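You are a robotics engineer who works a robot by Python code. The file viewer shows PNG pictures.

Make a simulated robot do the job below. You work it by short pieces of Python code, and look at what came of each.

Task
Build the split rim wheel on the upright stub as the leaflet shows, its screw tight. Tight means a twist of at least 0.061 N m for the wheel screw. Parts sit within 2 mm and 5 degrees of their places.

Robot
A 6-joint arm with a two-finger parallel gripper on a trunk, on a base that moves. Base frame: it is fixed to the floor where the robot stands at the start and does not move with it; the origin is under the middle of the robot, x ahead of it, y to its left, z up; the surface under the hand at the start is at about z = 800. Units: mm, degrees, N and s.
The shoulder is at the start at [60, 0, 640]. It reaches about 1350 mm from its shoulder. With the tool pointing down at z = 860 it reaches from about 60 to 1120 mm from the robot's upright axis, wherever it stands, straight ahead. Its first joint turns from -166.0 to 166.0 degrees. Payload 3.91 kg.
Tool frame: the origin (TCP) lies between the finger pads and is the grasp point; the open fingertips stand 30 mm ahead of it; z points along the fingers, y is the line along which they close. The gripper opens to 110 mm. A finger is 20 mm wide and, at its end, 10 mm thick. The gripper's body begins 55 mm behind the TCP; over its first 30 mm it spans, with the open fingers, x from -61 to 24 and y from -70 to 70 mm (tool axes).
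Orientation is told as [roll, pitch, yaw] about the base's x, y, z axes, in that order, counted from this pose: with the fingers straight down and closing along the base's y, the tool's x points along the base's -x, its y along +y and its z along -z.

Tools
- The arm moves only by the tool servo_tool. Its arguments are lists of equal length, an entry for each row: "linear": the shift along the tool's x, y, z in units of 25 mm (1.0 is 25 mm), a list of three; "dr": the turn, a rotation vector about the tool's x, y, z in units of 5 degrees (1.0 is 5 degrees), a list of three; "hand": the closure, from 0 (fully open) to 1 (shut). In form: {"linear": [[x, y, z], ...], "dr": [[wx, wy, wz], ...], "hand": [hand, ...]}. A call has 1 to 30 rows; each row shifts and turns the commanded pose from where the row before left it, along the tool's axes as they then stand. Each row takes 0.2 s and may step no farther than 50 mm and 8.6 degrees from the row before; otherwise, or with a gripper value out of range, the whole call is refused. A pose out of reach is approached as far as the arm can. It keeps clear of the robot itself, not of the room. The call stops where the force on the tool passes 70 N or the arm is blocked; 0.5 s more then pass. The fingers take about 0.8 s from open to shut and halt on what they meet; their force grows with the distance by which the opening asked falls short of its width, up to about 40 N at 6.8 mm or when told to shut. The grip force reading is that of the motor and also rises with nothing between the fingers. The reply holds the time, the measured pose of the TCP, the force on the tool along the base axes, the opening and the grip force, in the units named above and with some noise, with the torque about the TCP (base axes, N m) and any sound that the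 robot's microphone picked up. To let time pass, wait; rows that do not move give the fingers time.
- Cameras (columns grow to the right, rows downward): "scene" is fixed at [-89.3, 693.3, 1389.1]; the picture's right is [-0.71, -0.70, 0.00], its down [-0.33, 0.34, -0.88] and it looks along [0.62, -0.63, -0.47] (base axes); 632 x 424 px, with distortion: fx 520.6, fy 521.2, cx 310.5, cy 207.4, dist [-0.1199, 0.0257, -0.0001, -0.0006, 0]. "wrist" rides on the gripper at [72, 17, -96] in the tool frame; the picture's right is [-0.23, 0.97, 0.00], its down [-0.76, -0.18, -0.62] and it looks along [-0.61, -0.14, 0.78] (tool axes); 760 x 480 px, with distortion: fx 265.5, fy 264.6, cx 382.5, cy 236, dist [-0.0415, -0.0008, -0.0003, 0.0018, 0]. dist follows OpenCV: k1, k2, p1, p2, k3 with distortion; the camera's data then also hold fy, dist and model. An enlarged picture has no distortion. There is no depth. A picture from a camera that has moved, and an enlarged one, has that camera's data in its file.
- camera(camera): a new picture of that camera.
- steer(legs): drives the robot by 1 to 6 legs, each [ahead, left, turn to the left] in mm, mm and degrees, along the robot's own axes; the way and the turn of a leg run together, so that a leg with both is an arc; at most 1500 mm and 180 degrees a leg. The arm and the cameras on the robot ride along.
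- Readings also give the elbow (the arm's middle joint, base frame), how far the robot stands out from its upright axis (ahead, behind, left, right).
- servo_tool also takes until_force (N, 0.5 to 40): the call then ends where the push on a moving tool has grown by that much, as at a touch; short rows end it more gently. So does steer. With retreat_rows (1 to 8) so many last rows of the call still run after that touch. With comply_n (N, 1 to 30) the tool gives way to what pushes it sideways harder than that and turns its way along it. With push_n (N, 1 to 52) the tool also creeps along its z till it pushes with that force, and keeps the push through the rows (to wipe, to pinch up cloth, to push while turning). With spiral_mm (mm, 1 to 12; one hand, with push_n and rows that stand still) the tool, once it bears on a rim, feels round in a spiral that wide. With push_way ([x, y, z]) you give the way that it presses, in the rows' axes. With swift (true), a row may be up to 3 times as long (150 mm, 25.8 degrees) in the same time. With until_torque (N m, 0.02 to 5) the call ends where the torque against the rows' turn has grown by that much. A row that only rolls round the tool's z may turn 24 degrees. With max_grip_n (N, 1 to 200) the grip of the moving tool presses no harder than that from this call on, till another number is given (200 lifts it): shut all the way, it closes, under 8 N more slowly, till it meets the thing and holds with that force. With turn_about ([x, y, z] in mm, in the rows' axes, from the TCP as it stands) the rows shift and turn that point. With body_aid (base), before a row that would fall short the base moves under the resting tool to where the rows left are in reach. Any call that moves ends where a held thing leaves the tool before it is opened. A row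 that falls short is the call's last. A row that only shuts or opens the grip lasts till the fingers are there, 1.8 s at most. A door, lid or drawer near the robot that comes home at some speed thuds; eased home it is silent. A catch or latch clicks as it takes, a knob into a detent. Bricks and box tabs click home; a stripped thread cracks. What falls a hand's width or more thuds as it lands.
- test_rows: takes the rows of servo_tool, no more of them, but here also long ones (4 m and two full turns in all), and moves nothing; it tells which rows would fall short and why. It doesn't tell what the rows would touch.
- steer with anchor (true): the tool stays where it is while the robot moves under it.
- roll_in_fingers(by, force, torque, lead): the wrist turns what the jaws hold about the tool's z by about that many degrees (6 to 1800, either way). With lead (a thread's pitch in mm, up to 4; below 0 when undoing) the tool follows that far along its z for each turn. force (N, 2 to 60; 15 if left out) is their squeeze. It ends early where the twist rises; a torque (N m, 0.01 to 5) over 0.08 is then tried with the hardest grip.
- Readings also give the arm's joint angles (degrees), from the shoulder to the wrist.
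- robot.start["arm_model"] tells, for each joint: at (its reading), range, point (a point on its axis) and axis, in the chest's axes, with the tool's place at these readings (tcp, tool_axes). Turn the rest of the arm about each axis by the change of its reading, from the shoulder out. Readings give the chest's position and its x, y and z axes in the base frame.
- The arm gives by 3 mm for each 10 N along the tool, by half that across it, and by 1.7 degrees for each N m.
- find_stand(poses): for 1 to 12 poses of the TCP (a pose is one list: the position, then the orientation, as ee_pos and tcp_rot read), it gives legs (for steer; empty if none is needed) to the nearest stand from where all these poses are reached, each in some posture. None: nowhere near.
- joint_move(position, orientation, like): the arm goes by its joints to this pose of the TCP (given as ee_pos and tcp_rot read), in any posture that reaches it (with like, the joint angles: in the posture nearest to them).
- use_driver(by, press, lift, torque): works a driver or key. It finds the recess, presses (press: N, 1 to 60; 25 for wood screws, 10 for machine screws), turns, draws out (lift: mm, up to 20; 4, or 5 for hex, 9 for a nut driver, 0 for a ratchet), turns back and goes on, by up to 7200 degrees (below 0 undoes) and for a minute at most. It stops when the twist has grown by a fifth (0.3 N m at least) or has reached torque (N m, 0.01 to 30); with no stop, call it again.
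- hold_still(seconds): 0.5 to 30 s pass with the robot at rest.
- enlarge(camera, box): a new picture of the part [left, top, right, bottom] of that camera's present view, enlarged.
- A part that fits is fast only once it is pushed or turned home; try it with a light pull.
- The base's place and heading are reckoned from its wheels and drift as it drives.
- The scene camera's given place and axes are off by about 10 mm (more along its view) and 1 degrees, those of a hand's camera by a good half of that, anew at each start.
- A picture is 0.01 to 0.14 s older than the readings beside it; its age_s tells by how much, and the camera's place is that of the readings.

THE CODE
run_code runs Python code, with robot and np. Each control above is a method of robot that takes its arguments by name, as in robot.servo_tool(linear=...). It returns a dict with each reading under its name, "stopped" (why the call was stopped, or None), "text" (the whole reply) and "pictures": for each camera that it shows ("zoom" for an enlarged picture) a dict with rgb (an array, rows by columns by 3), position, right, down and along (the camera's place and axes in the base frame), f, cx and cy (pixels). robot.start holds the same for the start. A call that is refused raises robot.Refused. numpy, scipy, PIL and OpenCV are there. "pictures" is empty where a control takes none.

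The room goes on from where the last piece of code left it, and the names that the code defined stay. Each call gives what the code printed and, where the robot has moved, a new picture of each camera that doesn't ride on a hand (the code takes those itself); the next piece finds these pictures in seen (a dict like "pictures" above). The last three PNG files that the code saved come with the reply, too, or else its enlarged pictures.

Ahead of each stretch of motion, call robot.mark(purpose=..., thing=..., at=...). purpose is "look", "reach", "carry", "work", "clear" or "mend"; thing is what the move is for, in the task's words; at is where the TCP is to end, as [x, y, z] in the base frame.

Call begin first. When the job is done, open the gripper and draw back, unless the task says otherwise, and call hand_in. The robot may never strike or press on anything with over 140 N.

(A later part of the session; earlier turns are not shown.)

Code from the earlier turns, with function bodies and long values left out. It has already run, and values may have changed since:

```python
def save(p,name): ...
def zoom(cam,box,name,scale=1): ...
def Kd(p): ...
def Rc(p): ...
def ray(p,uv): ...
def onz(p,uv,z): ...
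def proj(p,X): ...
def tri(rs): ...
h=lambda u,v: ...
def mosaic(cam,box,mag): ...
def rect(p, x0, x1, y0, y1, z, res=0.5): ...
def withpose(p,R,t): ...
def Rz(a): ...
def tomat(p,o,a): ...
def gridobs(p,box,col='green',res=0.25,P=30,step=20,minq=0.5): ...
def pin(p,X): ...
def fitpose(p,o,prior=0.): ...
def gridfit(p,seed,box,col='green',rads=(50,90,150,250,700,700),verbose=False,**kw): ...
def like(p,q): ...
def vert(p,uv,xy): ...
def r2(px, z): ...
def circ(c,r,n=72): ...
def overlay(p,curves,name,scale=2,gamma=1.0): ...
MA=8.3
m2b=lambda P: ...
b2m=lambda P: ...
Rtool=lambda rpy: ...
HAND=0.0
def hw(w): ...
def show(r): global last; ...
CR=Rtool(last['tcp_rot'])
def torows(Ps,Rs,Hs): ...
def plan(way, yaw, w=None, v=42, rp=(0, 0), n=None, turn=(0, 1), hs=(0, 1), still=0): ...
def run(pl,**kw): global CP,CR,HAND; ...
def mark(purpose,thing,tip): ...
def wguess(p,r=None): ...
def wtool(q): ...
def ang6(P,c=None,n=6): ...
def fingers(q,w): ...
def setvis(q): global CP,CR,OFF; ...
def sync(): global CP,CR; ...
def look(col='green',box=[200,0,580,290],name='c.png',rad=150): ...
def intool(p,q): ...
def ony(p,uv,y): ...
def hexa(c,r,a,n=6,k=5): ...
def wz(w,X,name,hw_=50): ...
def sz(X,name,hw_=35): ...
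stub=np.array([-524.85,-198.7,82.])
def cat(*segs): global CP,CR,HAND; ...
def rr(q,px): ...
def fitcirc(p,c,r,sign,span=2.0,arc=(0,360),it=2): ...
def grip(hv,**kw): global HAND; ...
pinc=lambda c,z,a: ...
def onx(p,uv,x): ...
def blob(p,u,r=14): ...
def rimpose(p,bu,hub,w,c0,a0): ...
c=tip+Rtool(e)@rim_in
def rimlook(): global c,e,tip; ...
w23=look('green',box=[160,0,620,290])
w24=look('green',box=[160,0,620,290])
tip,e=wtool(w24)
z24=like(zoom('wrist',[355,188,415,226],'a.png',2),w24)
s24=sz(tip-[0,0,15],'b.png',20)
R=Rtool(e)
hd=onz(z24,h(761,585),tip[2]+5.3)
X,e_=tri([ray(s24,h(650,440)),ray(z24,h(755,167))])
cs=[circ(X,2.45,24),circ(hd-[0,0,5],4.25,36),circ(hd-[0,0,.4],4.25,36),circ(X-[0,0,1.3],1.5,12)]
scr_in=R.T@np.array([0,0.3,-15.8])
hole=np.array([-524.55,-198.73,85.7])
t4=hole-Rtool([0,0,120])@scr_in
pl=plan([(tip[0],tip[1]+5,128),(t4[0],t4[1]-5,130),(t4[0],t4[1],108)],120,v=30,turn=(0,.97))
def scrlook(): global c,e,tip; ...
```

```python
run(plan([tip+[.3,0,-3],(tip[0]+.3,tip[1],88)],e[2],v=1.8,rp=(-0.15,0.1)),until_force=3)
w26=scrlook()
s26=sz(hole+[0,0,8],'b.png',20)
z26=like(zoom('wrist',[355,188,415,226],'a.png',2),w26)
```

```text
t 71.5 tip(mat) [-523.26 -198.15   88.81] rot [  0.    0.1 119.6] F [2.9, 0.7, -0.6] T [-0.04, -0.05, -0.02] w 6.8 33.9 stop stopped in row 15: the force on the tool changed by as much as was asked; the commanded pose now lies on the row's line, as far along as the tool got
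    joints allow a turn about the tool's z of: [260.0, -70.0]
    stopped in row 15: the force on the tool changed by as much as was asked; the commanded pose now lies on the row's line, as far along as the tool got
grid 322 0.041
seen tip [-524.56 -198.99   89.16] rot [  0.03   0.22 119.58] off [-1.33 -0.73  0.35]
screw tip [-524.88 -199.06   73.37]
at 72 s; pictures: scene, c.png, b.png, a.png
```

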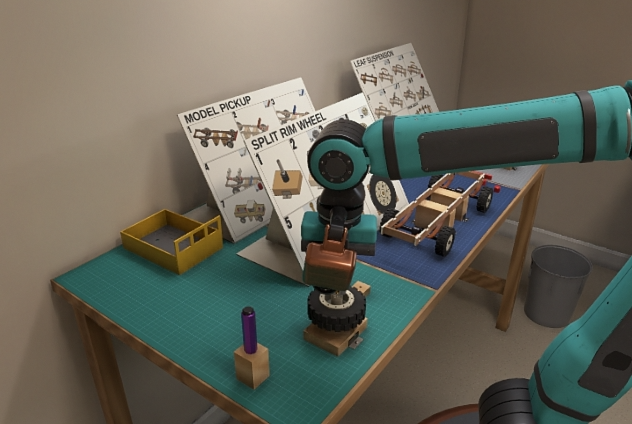

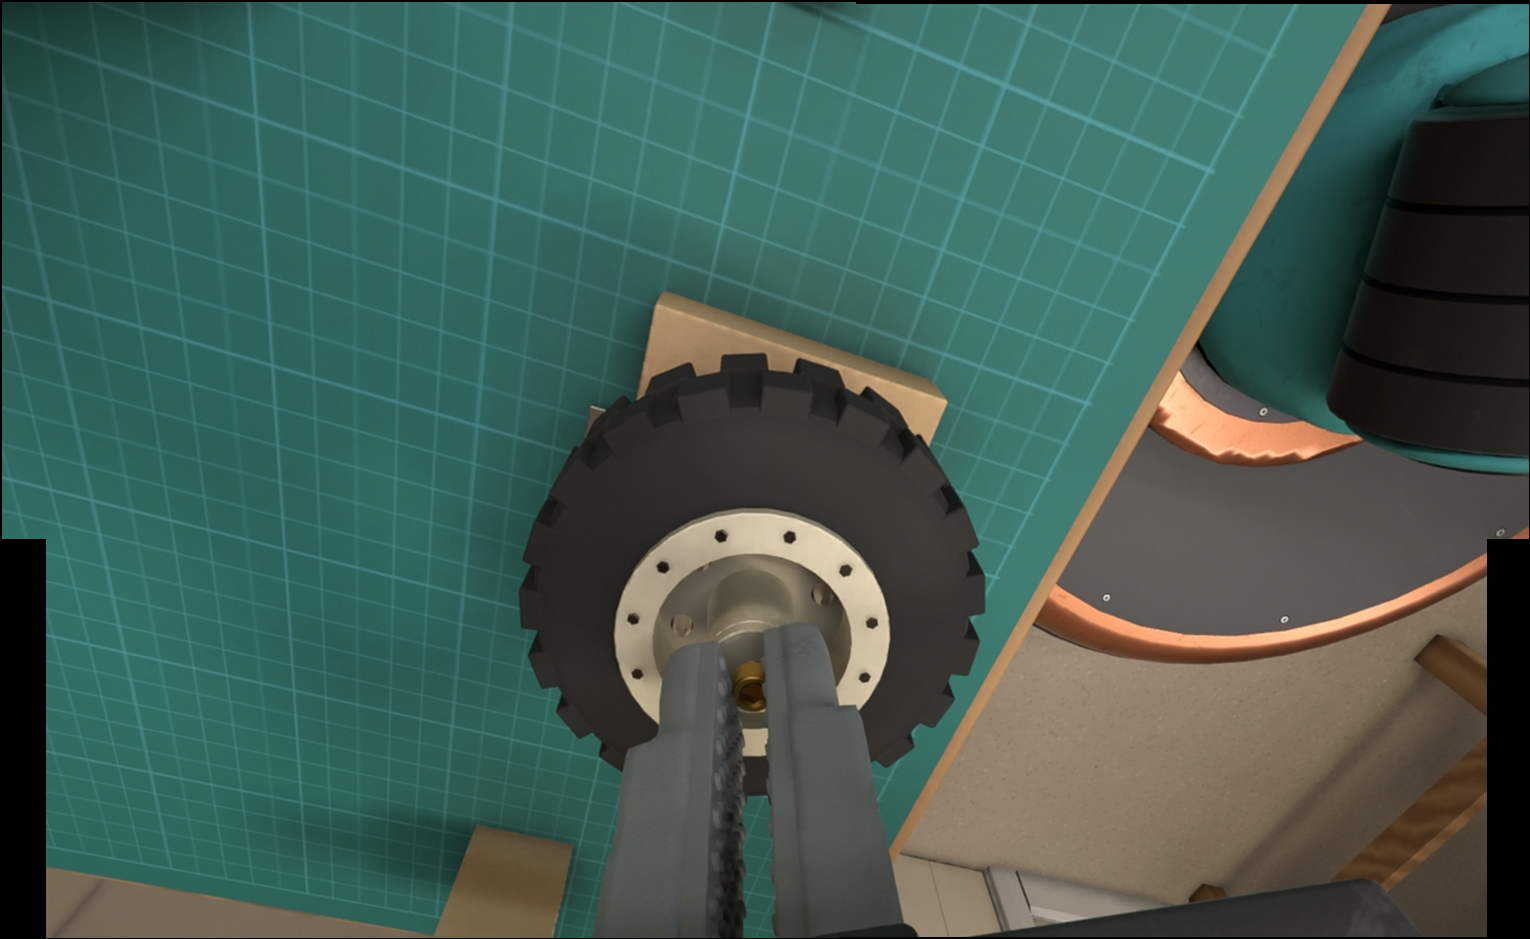

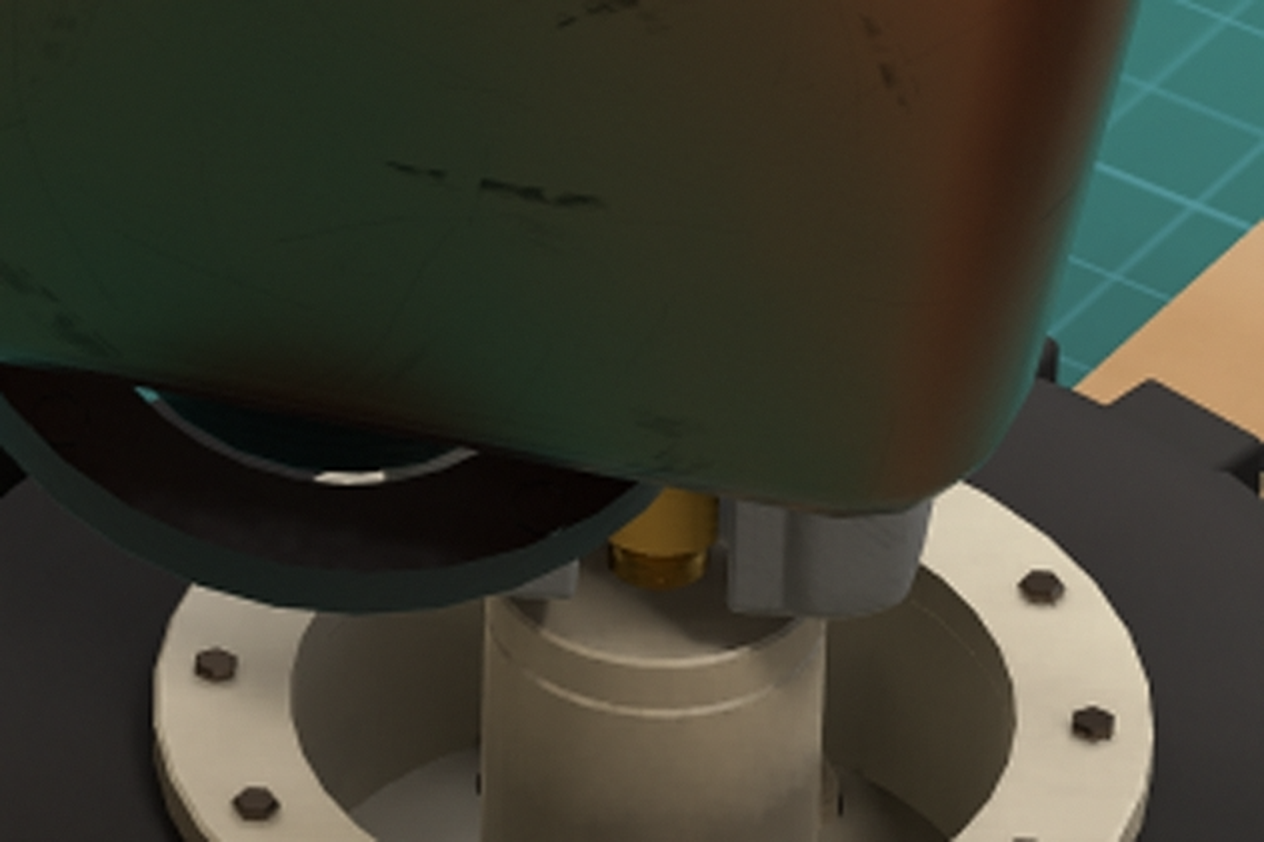

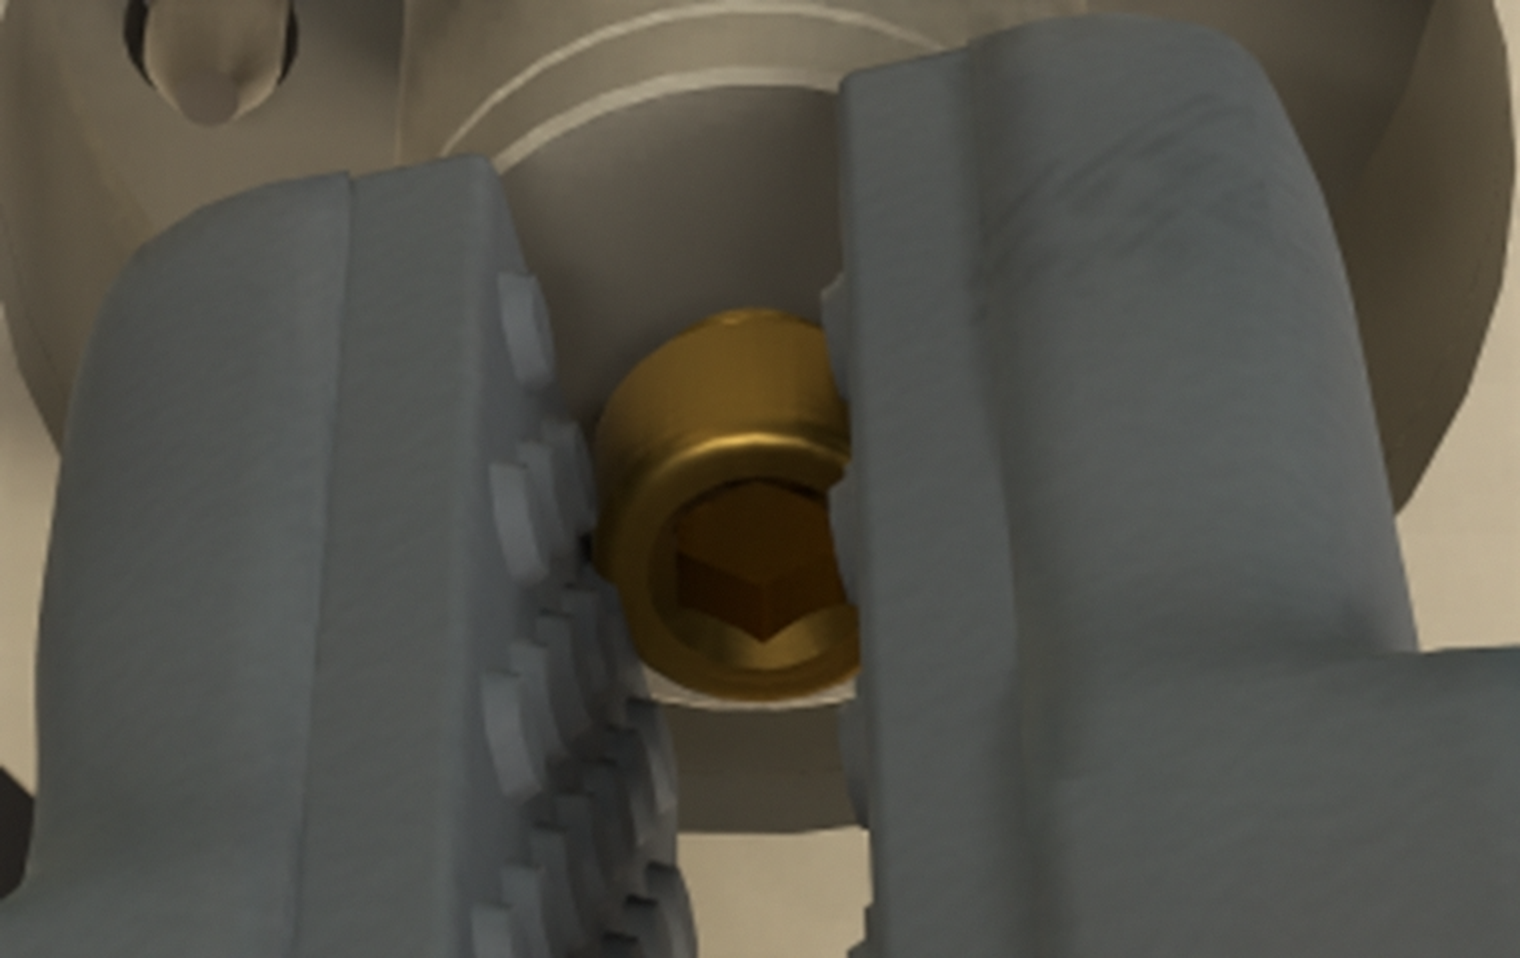

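```python
mark('work','wheel screw',(hole[0],hole[1],86.3))
d0=CR.T@Rz(MA)@np.array([0.35,0.1,-1.0])/25
lin=[d0.tolist()]+[[0,0,0.8*22/360/25]]*11; dr=[[0,0,0]]+[[0,0,22/5]]*11
r=show(robot.servo_tool(linear=lin,dr=dr,hand=[1.0]*12,until_torque=0.1))
w27=scrlook()
s27=sz(hole+[0,0,8],'b.png',20)
z27=like(zoom('wrist',[355,188,415,226],'a.png',2),w27)
```

```text
t 74.6 tip(mat) [-524.23 -197.81   87.61] rot [   0.     0.5 -122.5] F [-1.9, 4.8, 2.1] T [0.12, 0.03, 0.02] w 6.8 33.3 stop None
    joints allow a turn about the tool's z of: [20.0, -310.0]
grid 273 0.039
seen tip [-524.74 -198.68   88.62] rot [   0.02    0.51 -122.33] off [-0.66 -1.1   1.01]
screw tip [-524.48 -198.87   72.82]
at 75 s; pictures: scene, c.png, b.png, a.png
```

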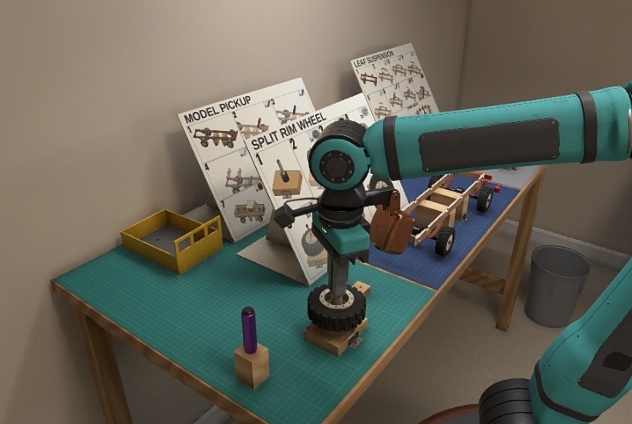

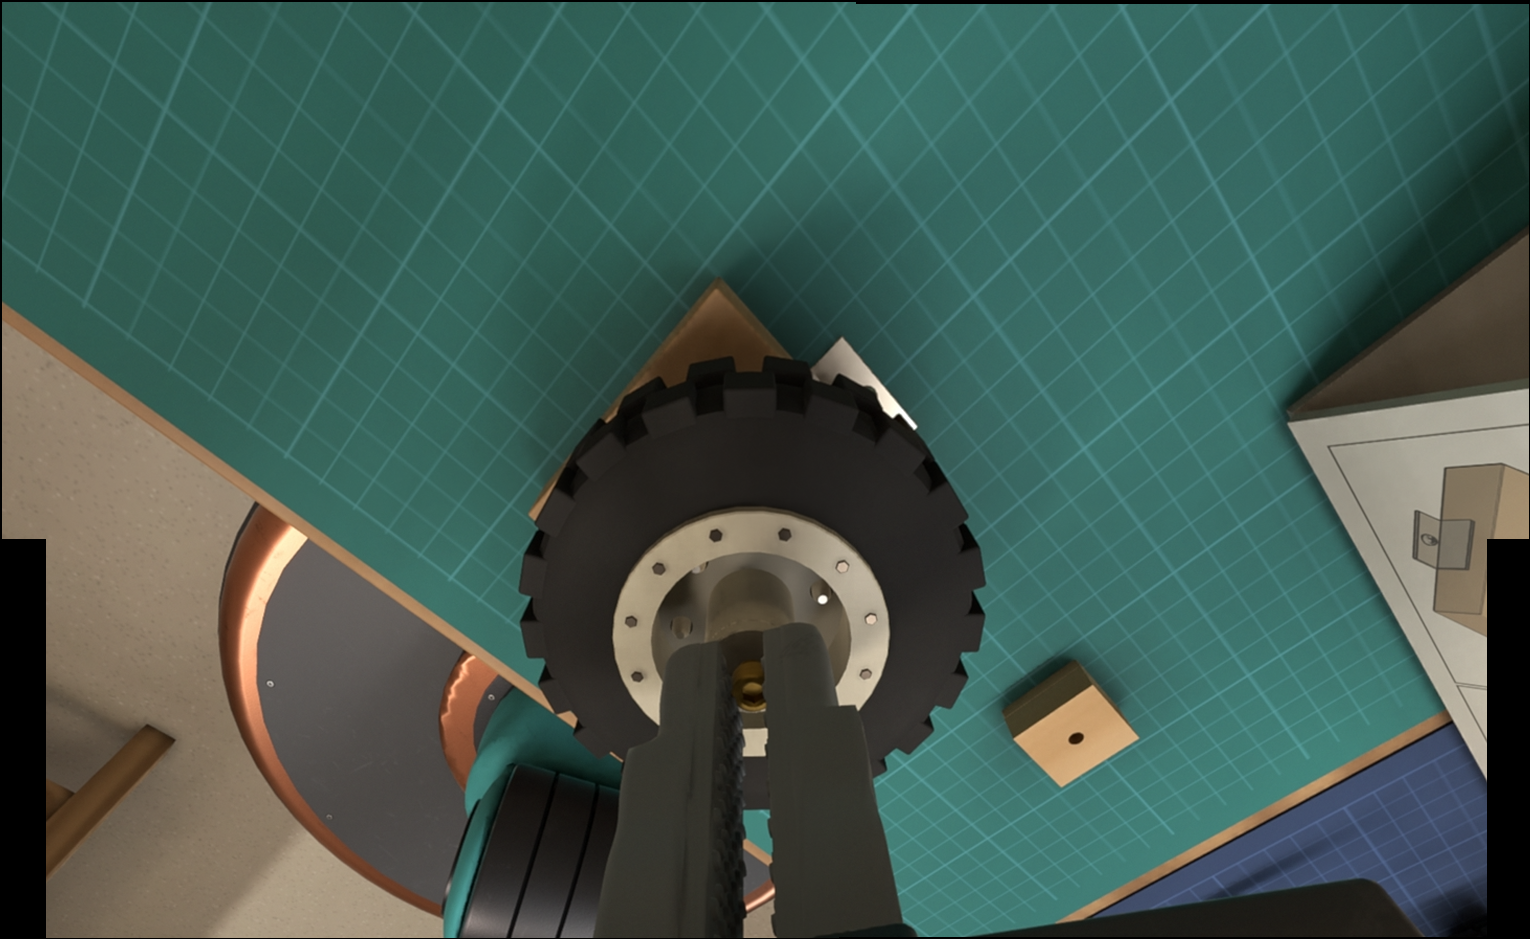

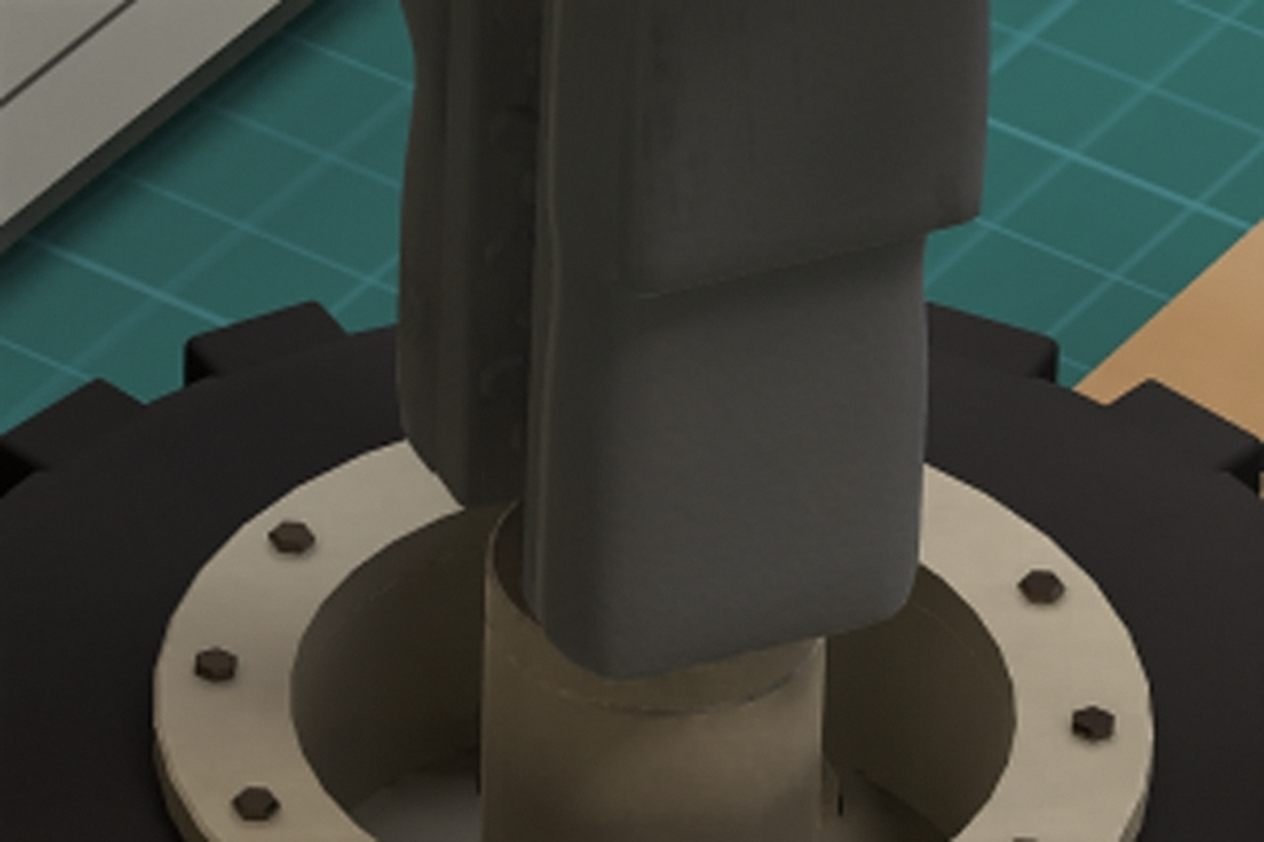

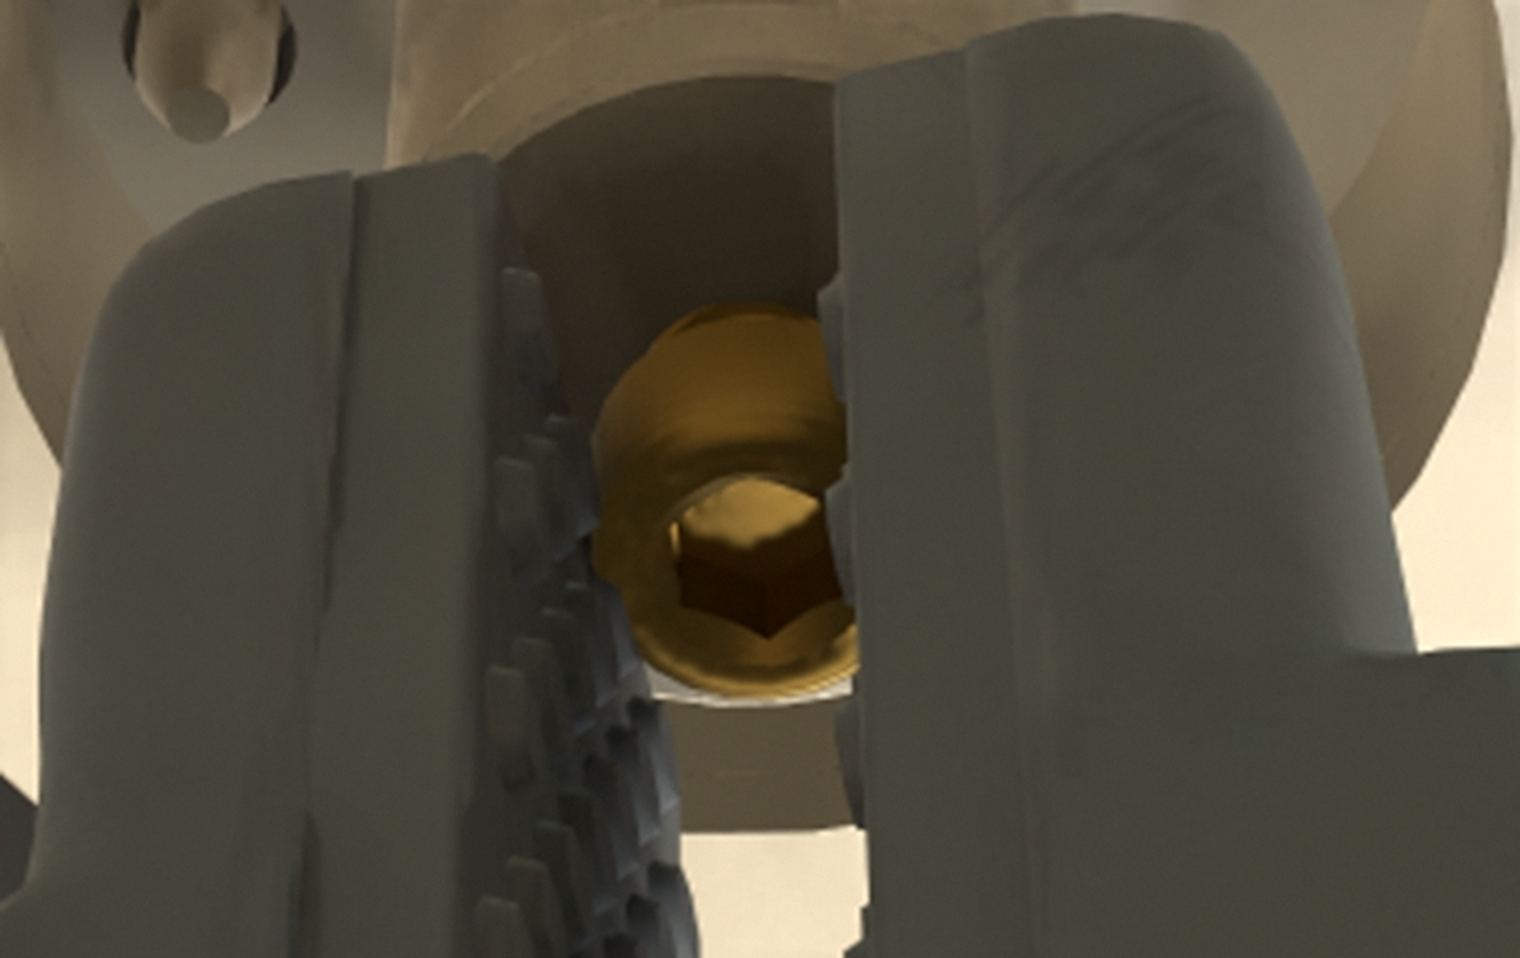

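```python
def back(deg,shift):
    global HAND
    n=int(np.ceil(deg/23.5)); d0=CR.T@Rz(MA)@np.array(shift,float)/25; HAND=hw(16)
    return show(robot.servo_tool(linear=[[0,0,0],d0.tolist()]+[[0,0,0]]*n,dr=[[0,0,0]]*2+[[0,0,-deg/n/5]]*n,hand=[HAND]*(n+2)))
def fwd(deg,shift=None,tq=0.06):
    global HAND
    n=int(np.ceil(deg/23.5)); lin=[[0,0,0]]+[[0,0,0.8*deg/n/360/25]]*n; dr=[[0,0,0]]+[[0,0,deg/n/5]]*n; hd_=[1.0]*(n+1)
    if shift is not None:
        lin=[(CR.T@Rz(MA)@np.array(shift,float)/25).tolist()]+lin; dr=[[0,0,0]]+dr; hd_=[HAND]+hd_
    HAND=1.0
    return show(robot.servo_tool(linear=lin,dr=dr,hand=hd_,until_torque=tq))
back(300,[-0.2,0.6,1.3])
w28=scrlook()
z28=like(zoom('wrist',[355,188,415,226],'a.png',2),w28)
s28=sz(hole+[0,0,5],'b.png',20)
```

```text
t 79.2 tip(mat) [-524.35 -197.28   87.51] rot [   0.     0.3 -182.1] F [-0.5, 0.3, -0.2] T [0.01, 0.01, 0.05] w 16.1 0.0 stop None
    joints allow a turn about the tool's z of: [320.0, -10.0]
grid 281 0.041
seen tip [-524.92 -197.95   88.5 ] rot [ -0.04   0.34 177.87] off [-0.75 -0.68  0.99]
screw tip [-525.   -198.25   72.7 ]
at 79 s; pictures: scene, c.png, a.png, b.png
```

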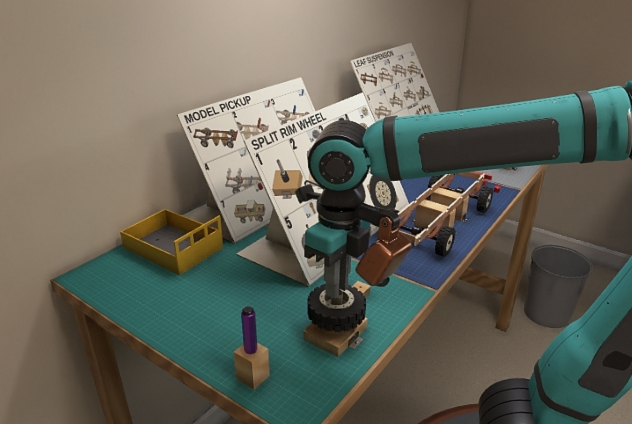

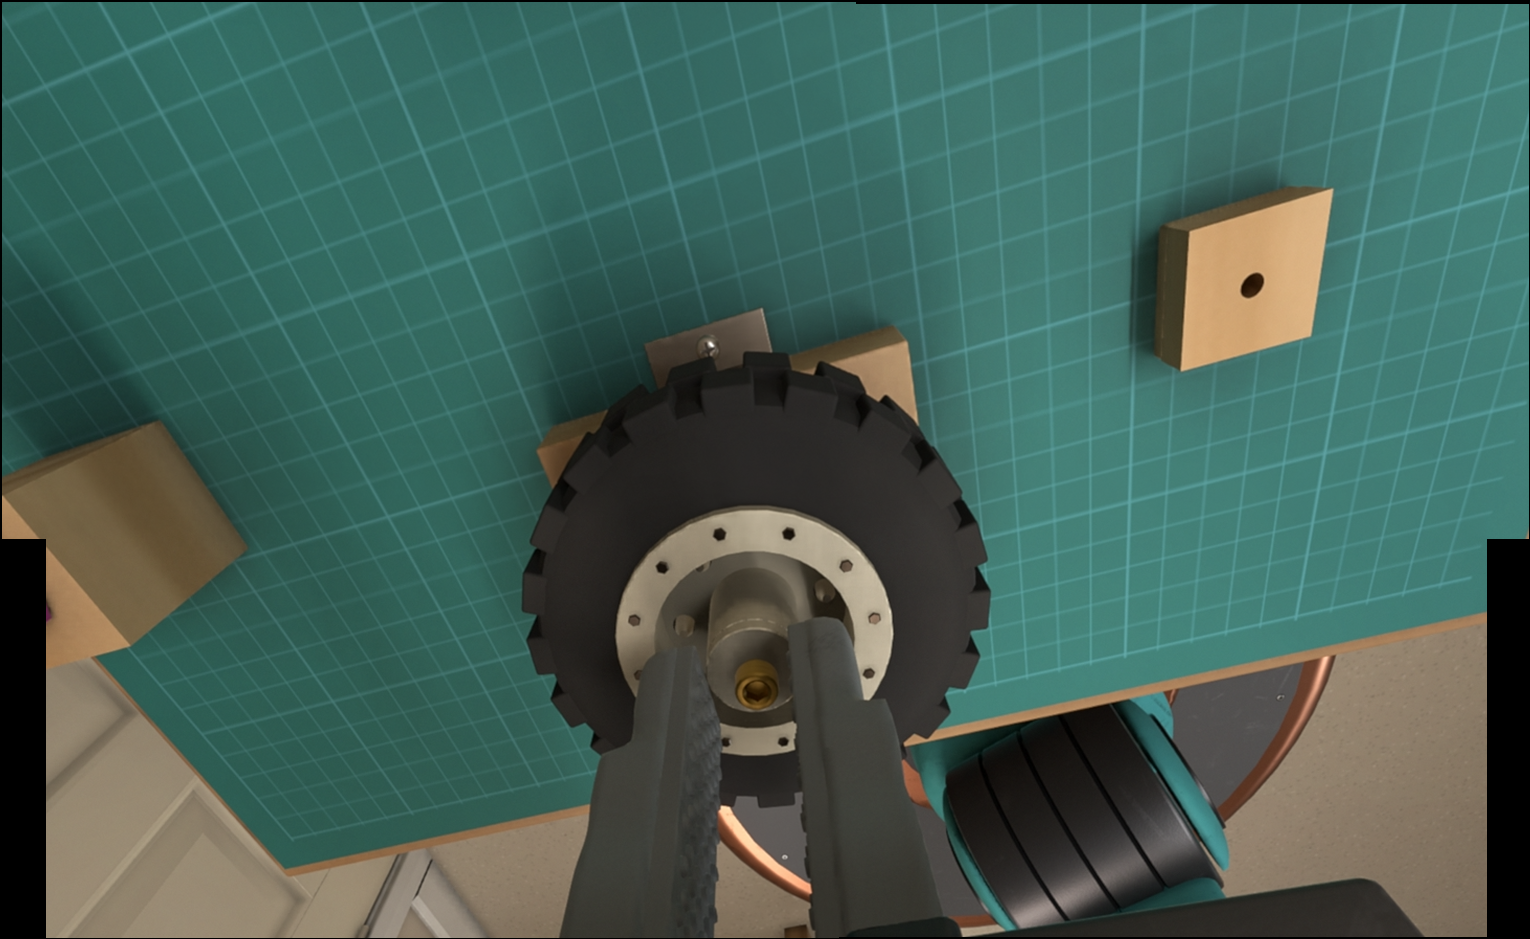

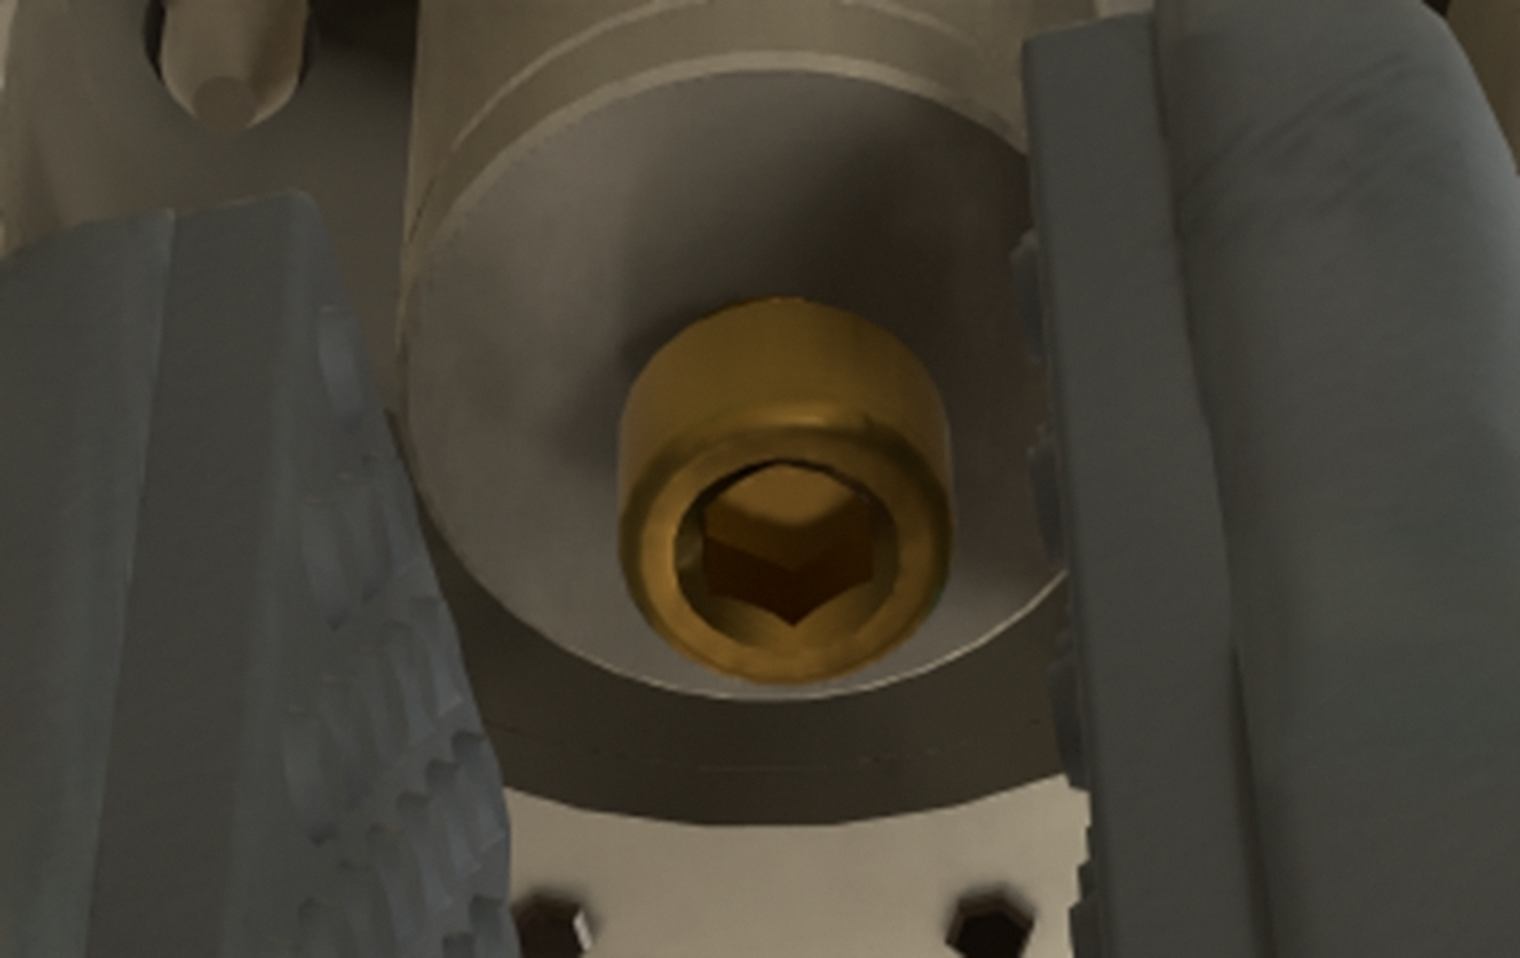

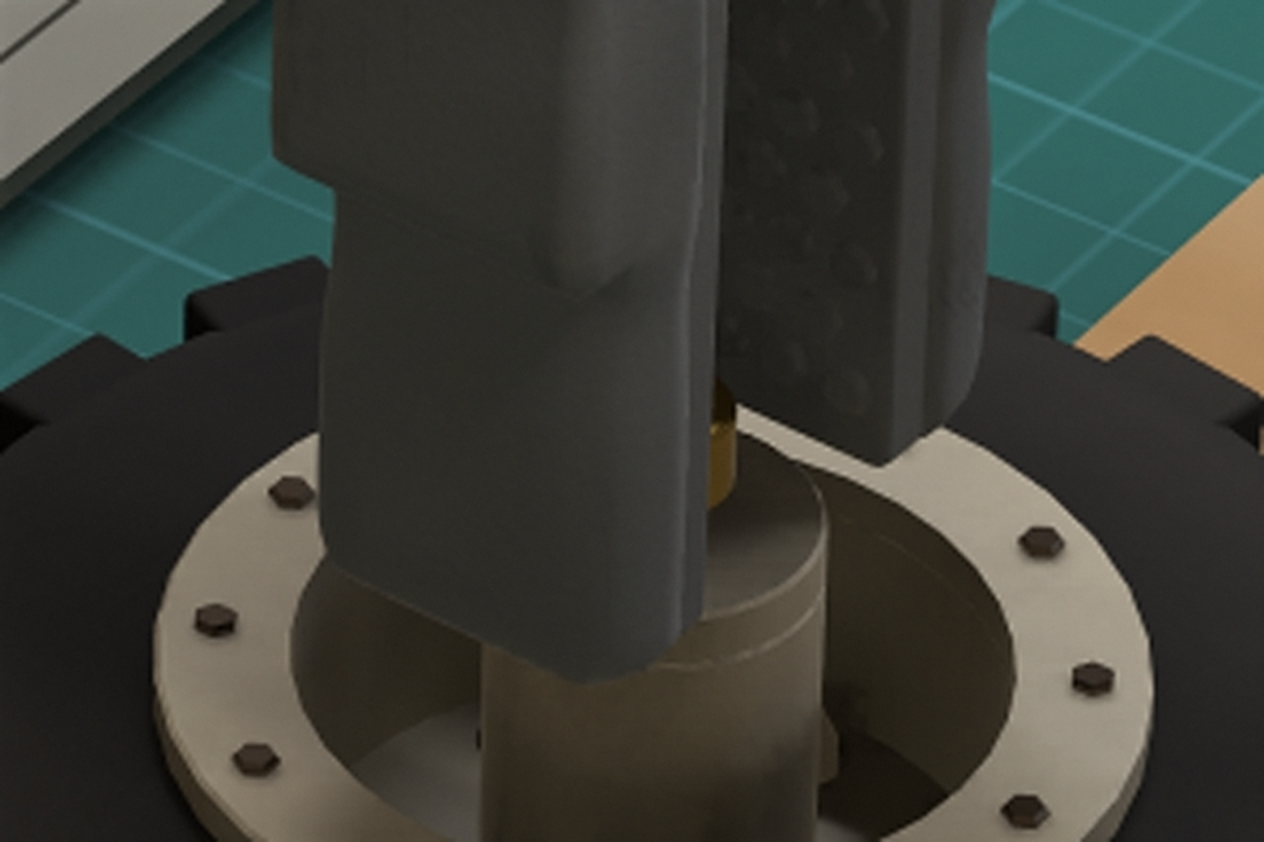

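```python
print('head top',vert(z28,h(786,557),stub[:2]))
r=fwd(300,[0.1,-0.35,0.3],tq=0.08)
w29=scrlook()
if not r['stopped']:
    back(300,[0,0,0.3]); w30=scrlook()
    z30=like(zoom('wrist',[355,188,415,226],'a.png',2),w30)
```

```text
head top [-524.9  -198.9    93.67]
t 83.3 tip(mat) [-524.34 -197.89   87.81] rot [   0.     0.  -122.4] F [0.1, -1.9, 2.4] T [-0.08, 0.01, -0.02] w 7.1 30.5 stop None
    joints allow a turn about the tool's z of: [20.0, -310.0]
grid 262 0.039
seen tip [-524.95 -199.     88.83] rot [  -0.01   -0.02 -122.4 ] off [-0.6  -1.11  1.02]
screw tip [-524.78 -199.31   73.03]
t 87.0 tip(mat) [-523.94 -197.95   87.61] rot [  -0.3    0.  -182.1] F [-1.0, -0.6, 0.1] T [0.03, -0.02, -0.02] w 16.0 0.0 stop None
    joints allow a turn about the tool's z of: [320.0, -10.0]
grid 281 0.041
seen tip [-524.53 -198.51   88.51] rot [ -0.29   0.03 177.87] off [-0.61 -0.71  0.9 ]
screw tip [-524.69 -198.74   72.71]
at 87 s; pictures: scene, c.png, a.png
```

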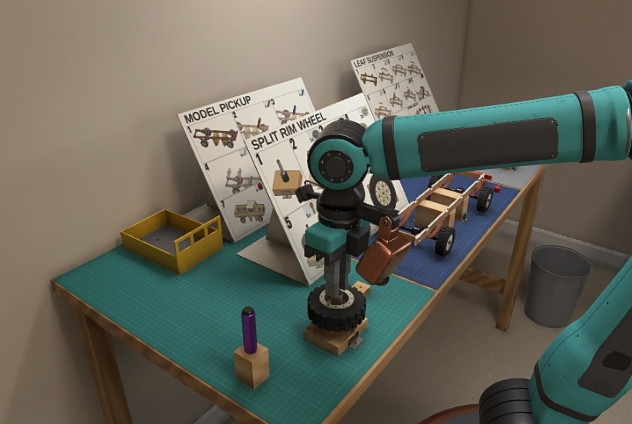

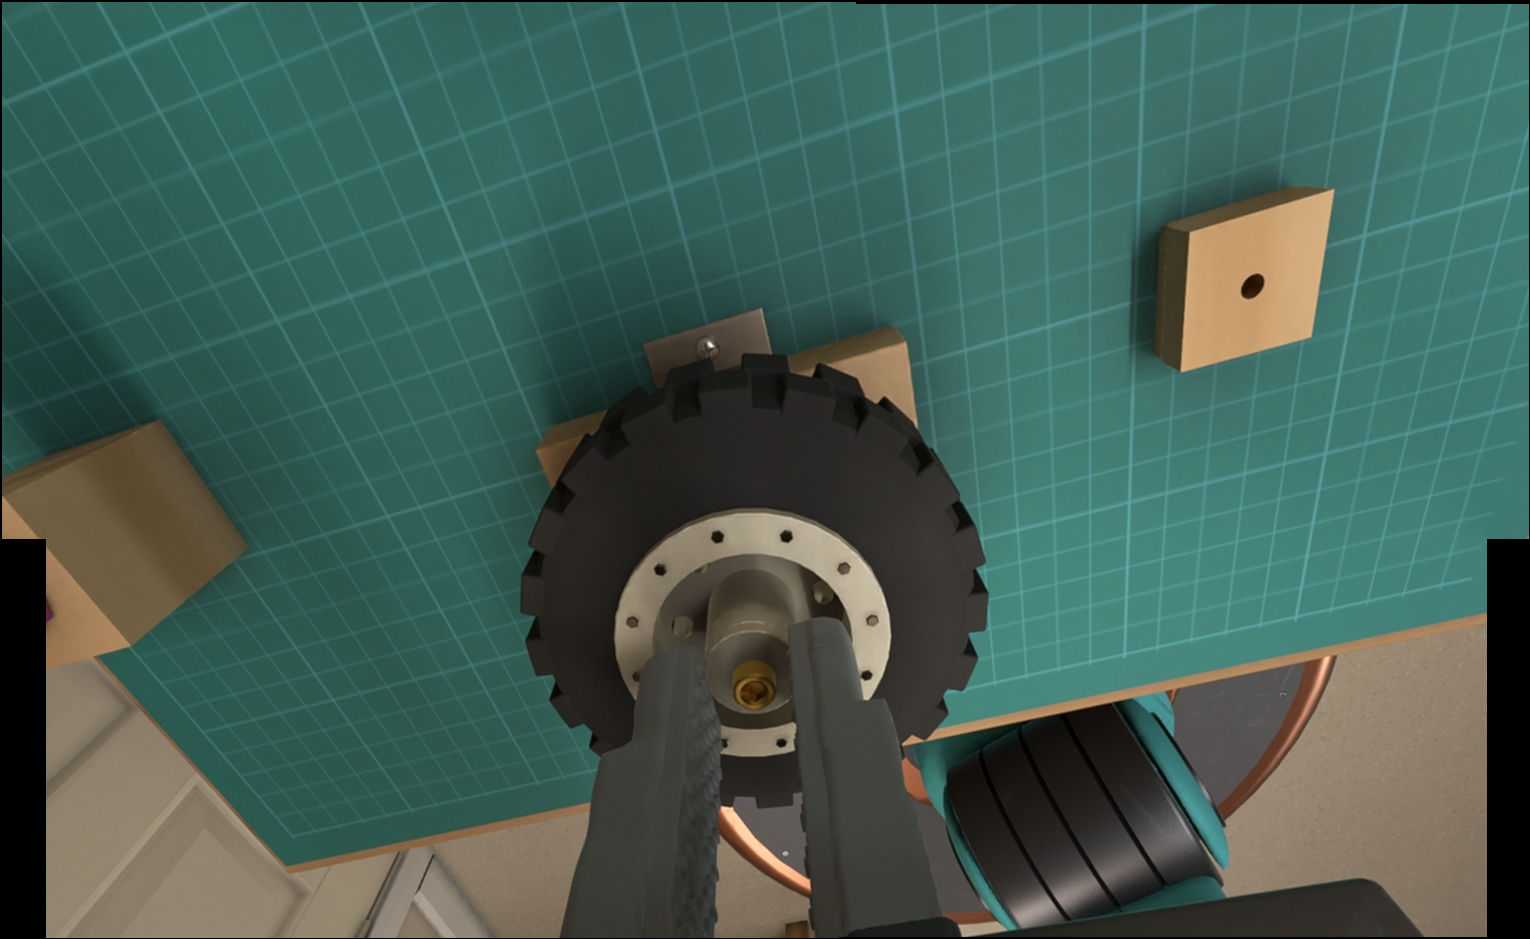

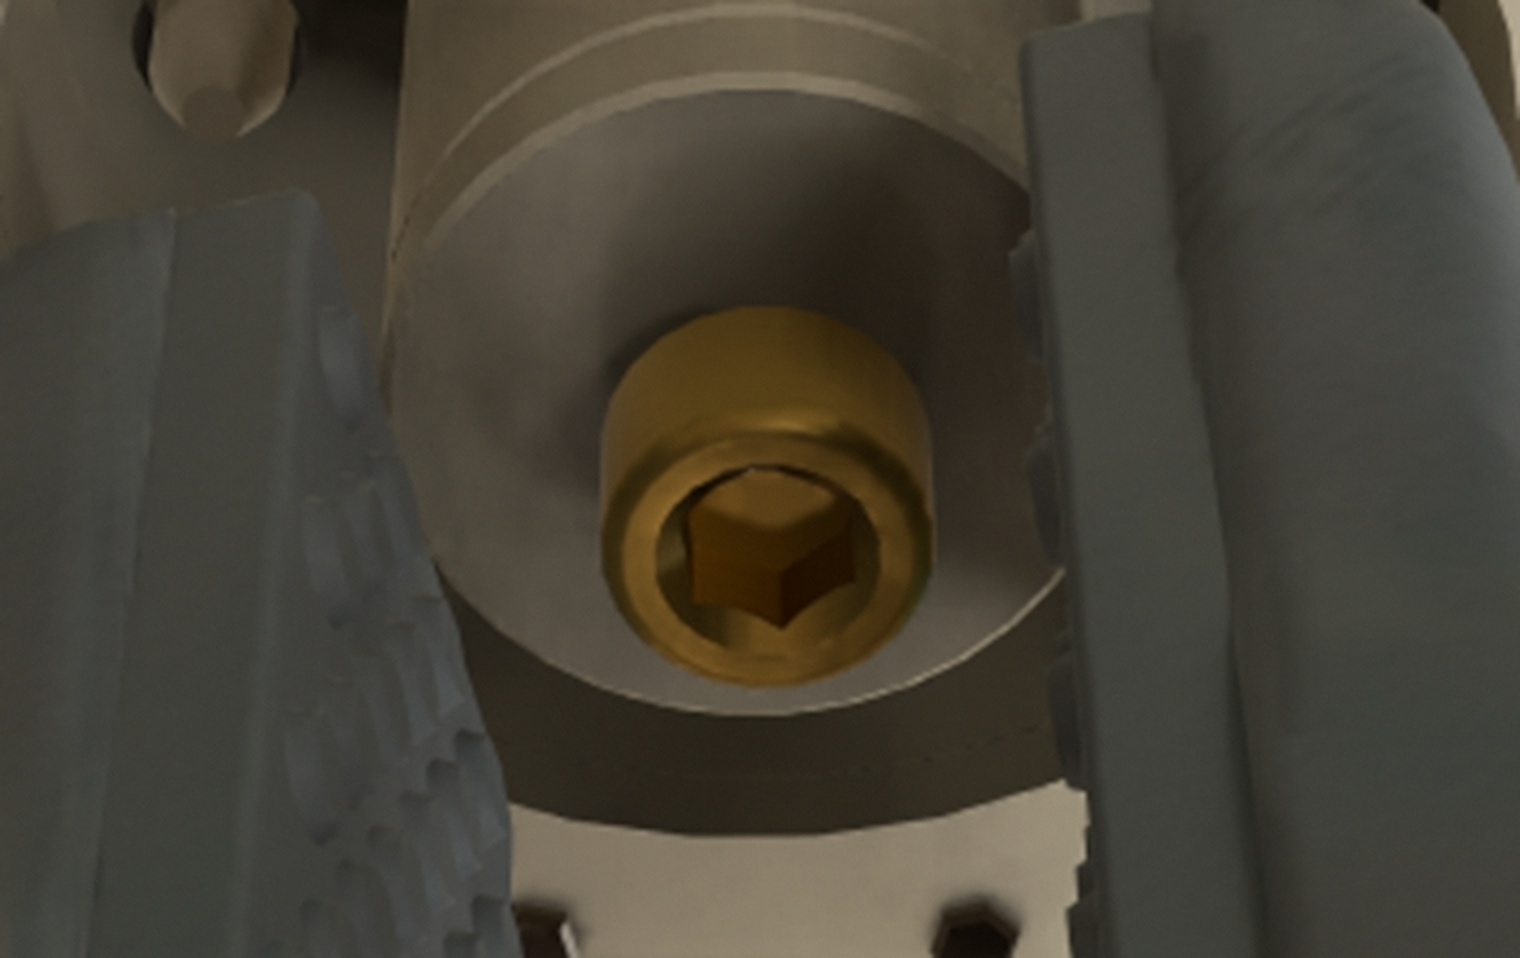

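```python
print('head top',vert(z30,h(767,562),stub[:2]))
for k in range(2):
    r=fwd(300,tq=0.08)
    if r['stopped']: break
    sync(); back(300,[0,0,0]); sync()
w31=scrlook()
z31=like(zoom('wrist',[355,188,415,226],'a.png',2),w31)
```

```text
head top [-524.9  -198.9    93.04]
t 90.7 tip(mat) [-523.57 -197.5    88.31] rot [   0.2    0.3 -122.6] F [2.0, 1.2, 5.4] T [0.04, -0.11, 0.0] w 6.7 34.4 stop None
    joints allow a turn about the tool's z of: [20.0, -310.0]
t 95.5 tip(mat) [-523.93 -197.14   87.41] rot [  -0.1    0.3 -182. ] F [-0.4, 0.2, -0.7] T [0.01, -0.03, -0.04] w 15.8 0.1 stop None
    joints allow a turn about the tool's z of: [320.0, -10.0]
t 99.6 tip(mat) [-523.93 -197.14   86.71] rot [   0.5    0.2 -122.8] F [2.5, 0.5, 3.0] T [-0.03, -0.09, 0.01] w 6.7 34.1 stop None
    joints allow a turn about the tool's z of: [20.0, -310.0]
t 104.5 tip(mat) [-524.59 -197.55   85.71] rot [  -0.2    0.1 -182.1] F [-0.5, 0.6, 3.4] T [0.04, 0.02, 0.05] w 15.7 0.1 stop None
    joints allow a turn about the tool's z of: [320.0, -10.0]
grid 272 0.043
seen tip [-525.55 -199.27   86.19] rot [ -0.25   0.07 177.74] off [-1.01 -1.85  0.48]
screw tip [-525.7  -199.5    70.39]
at 104 s; pictures: scene, c.png, a.png
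```

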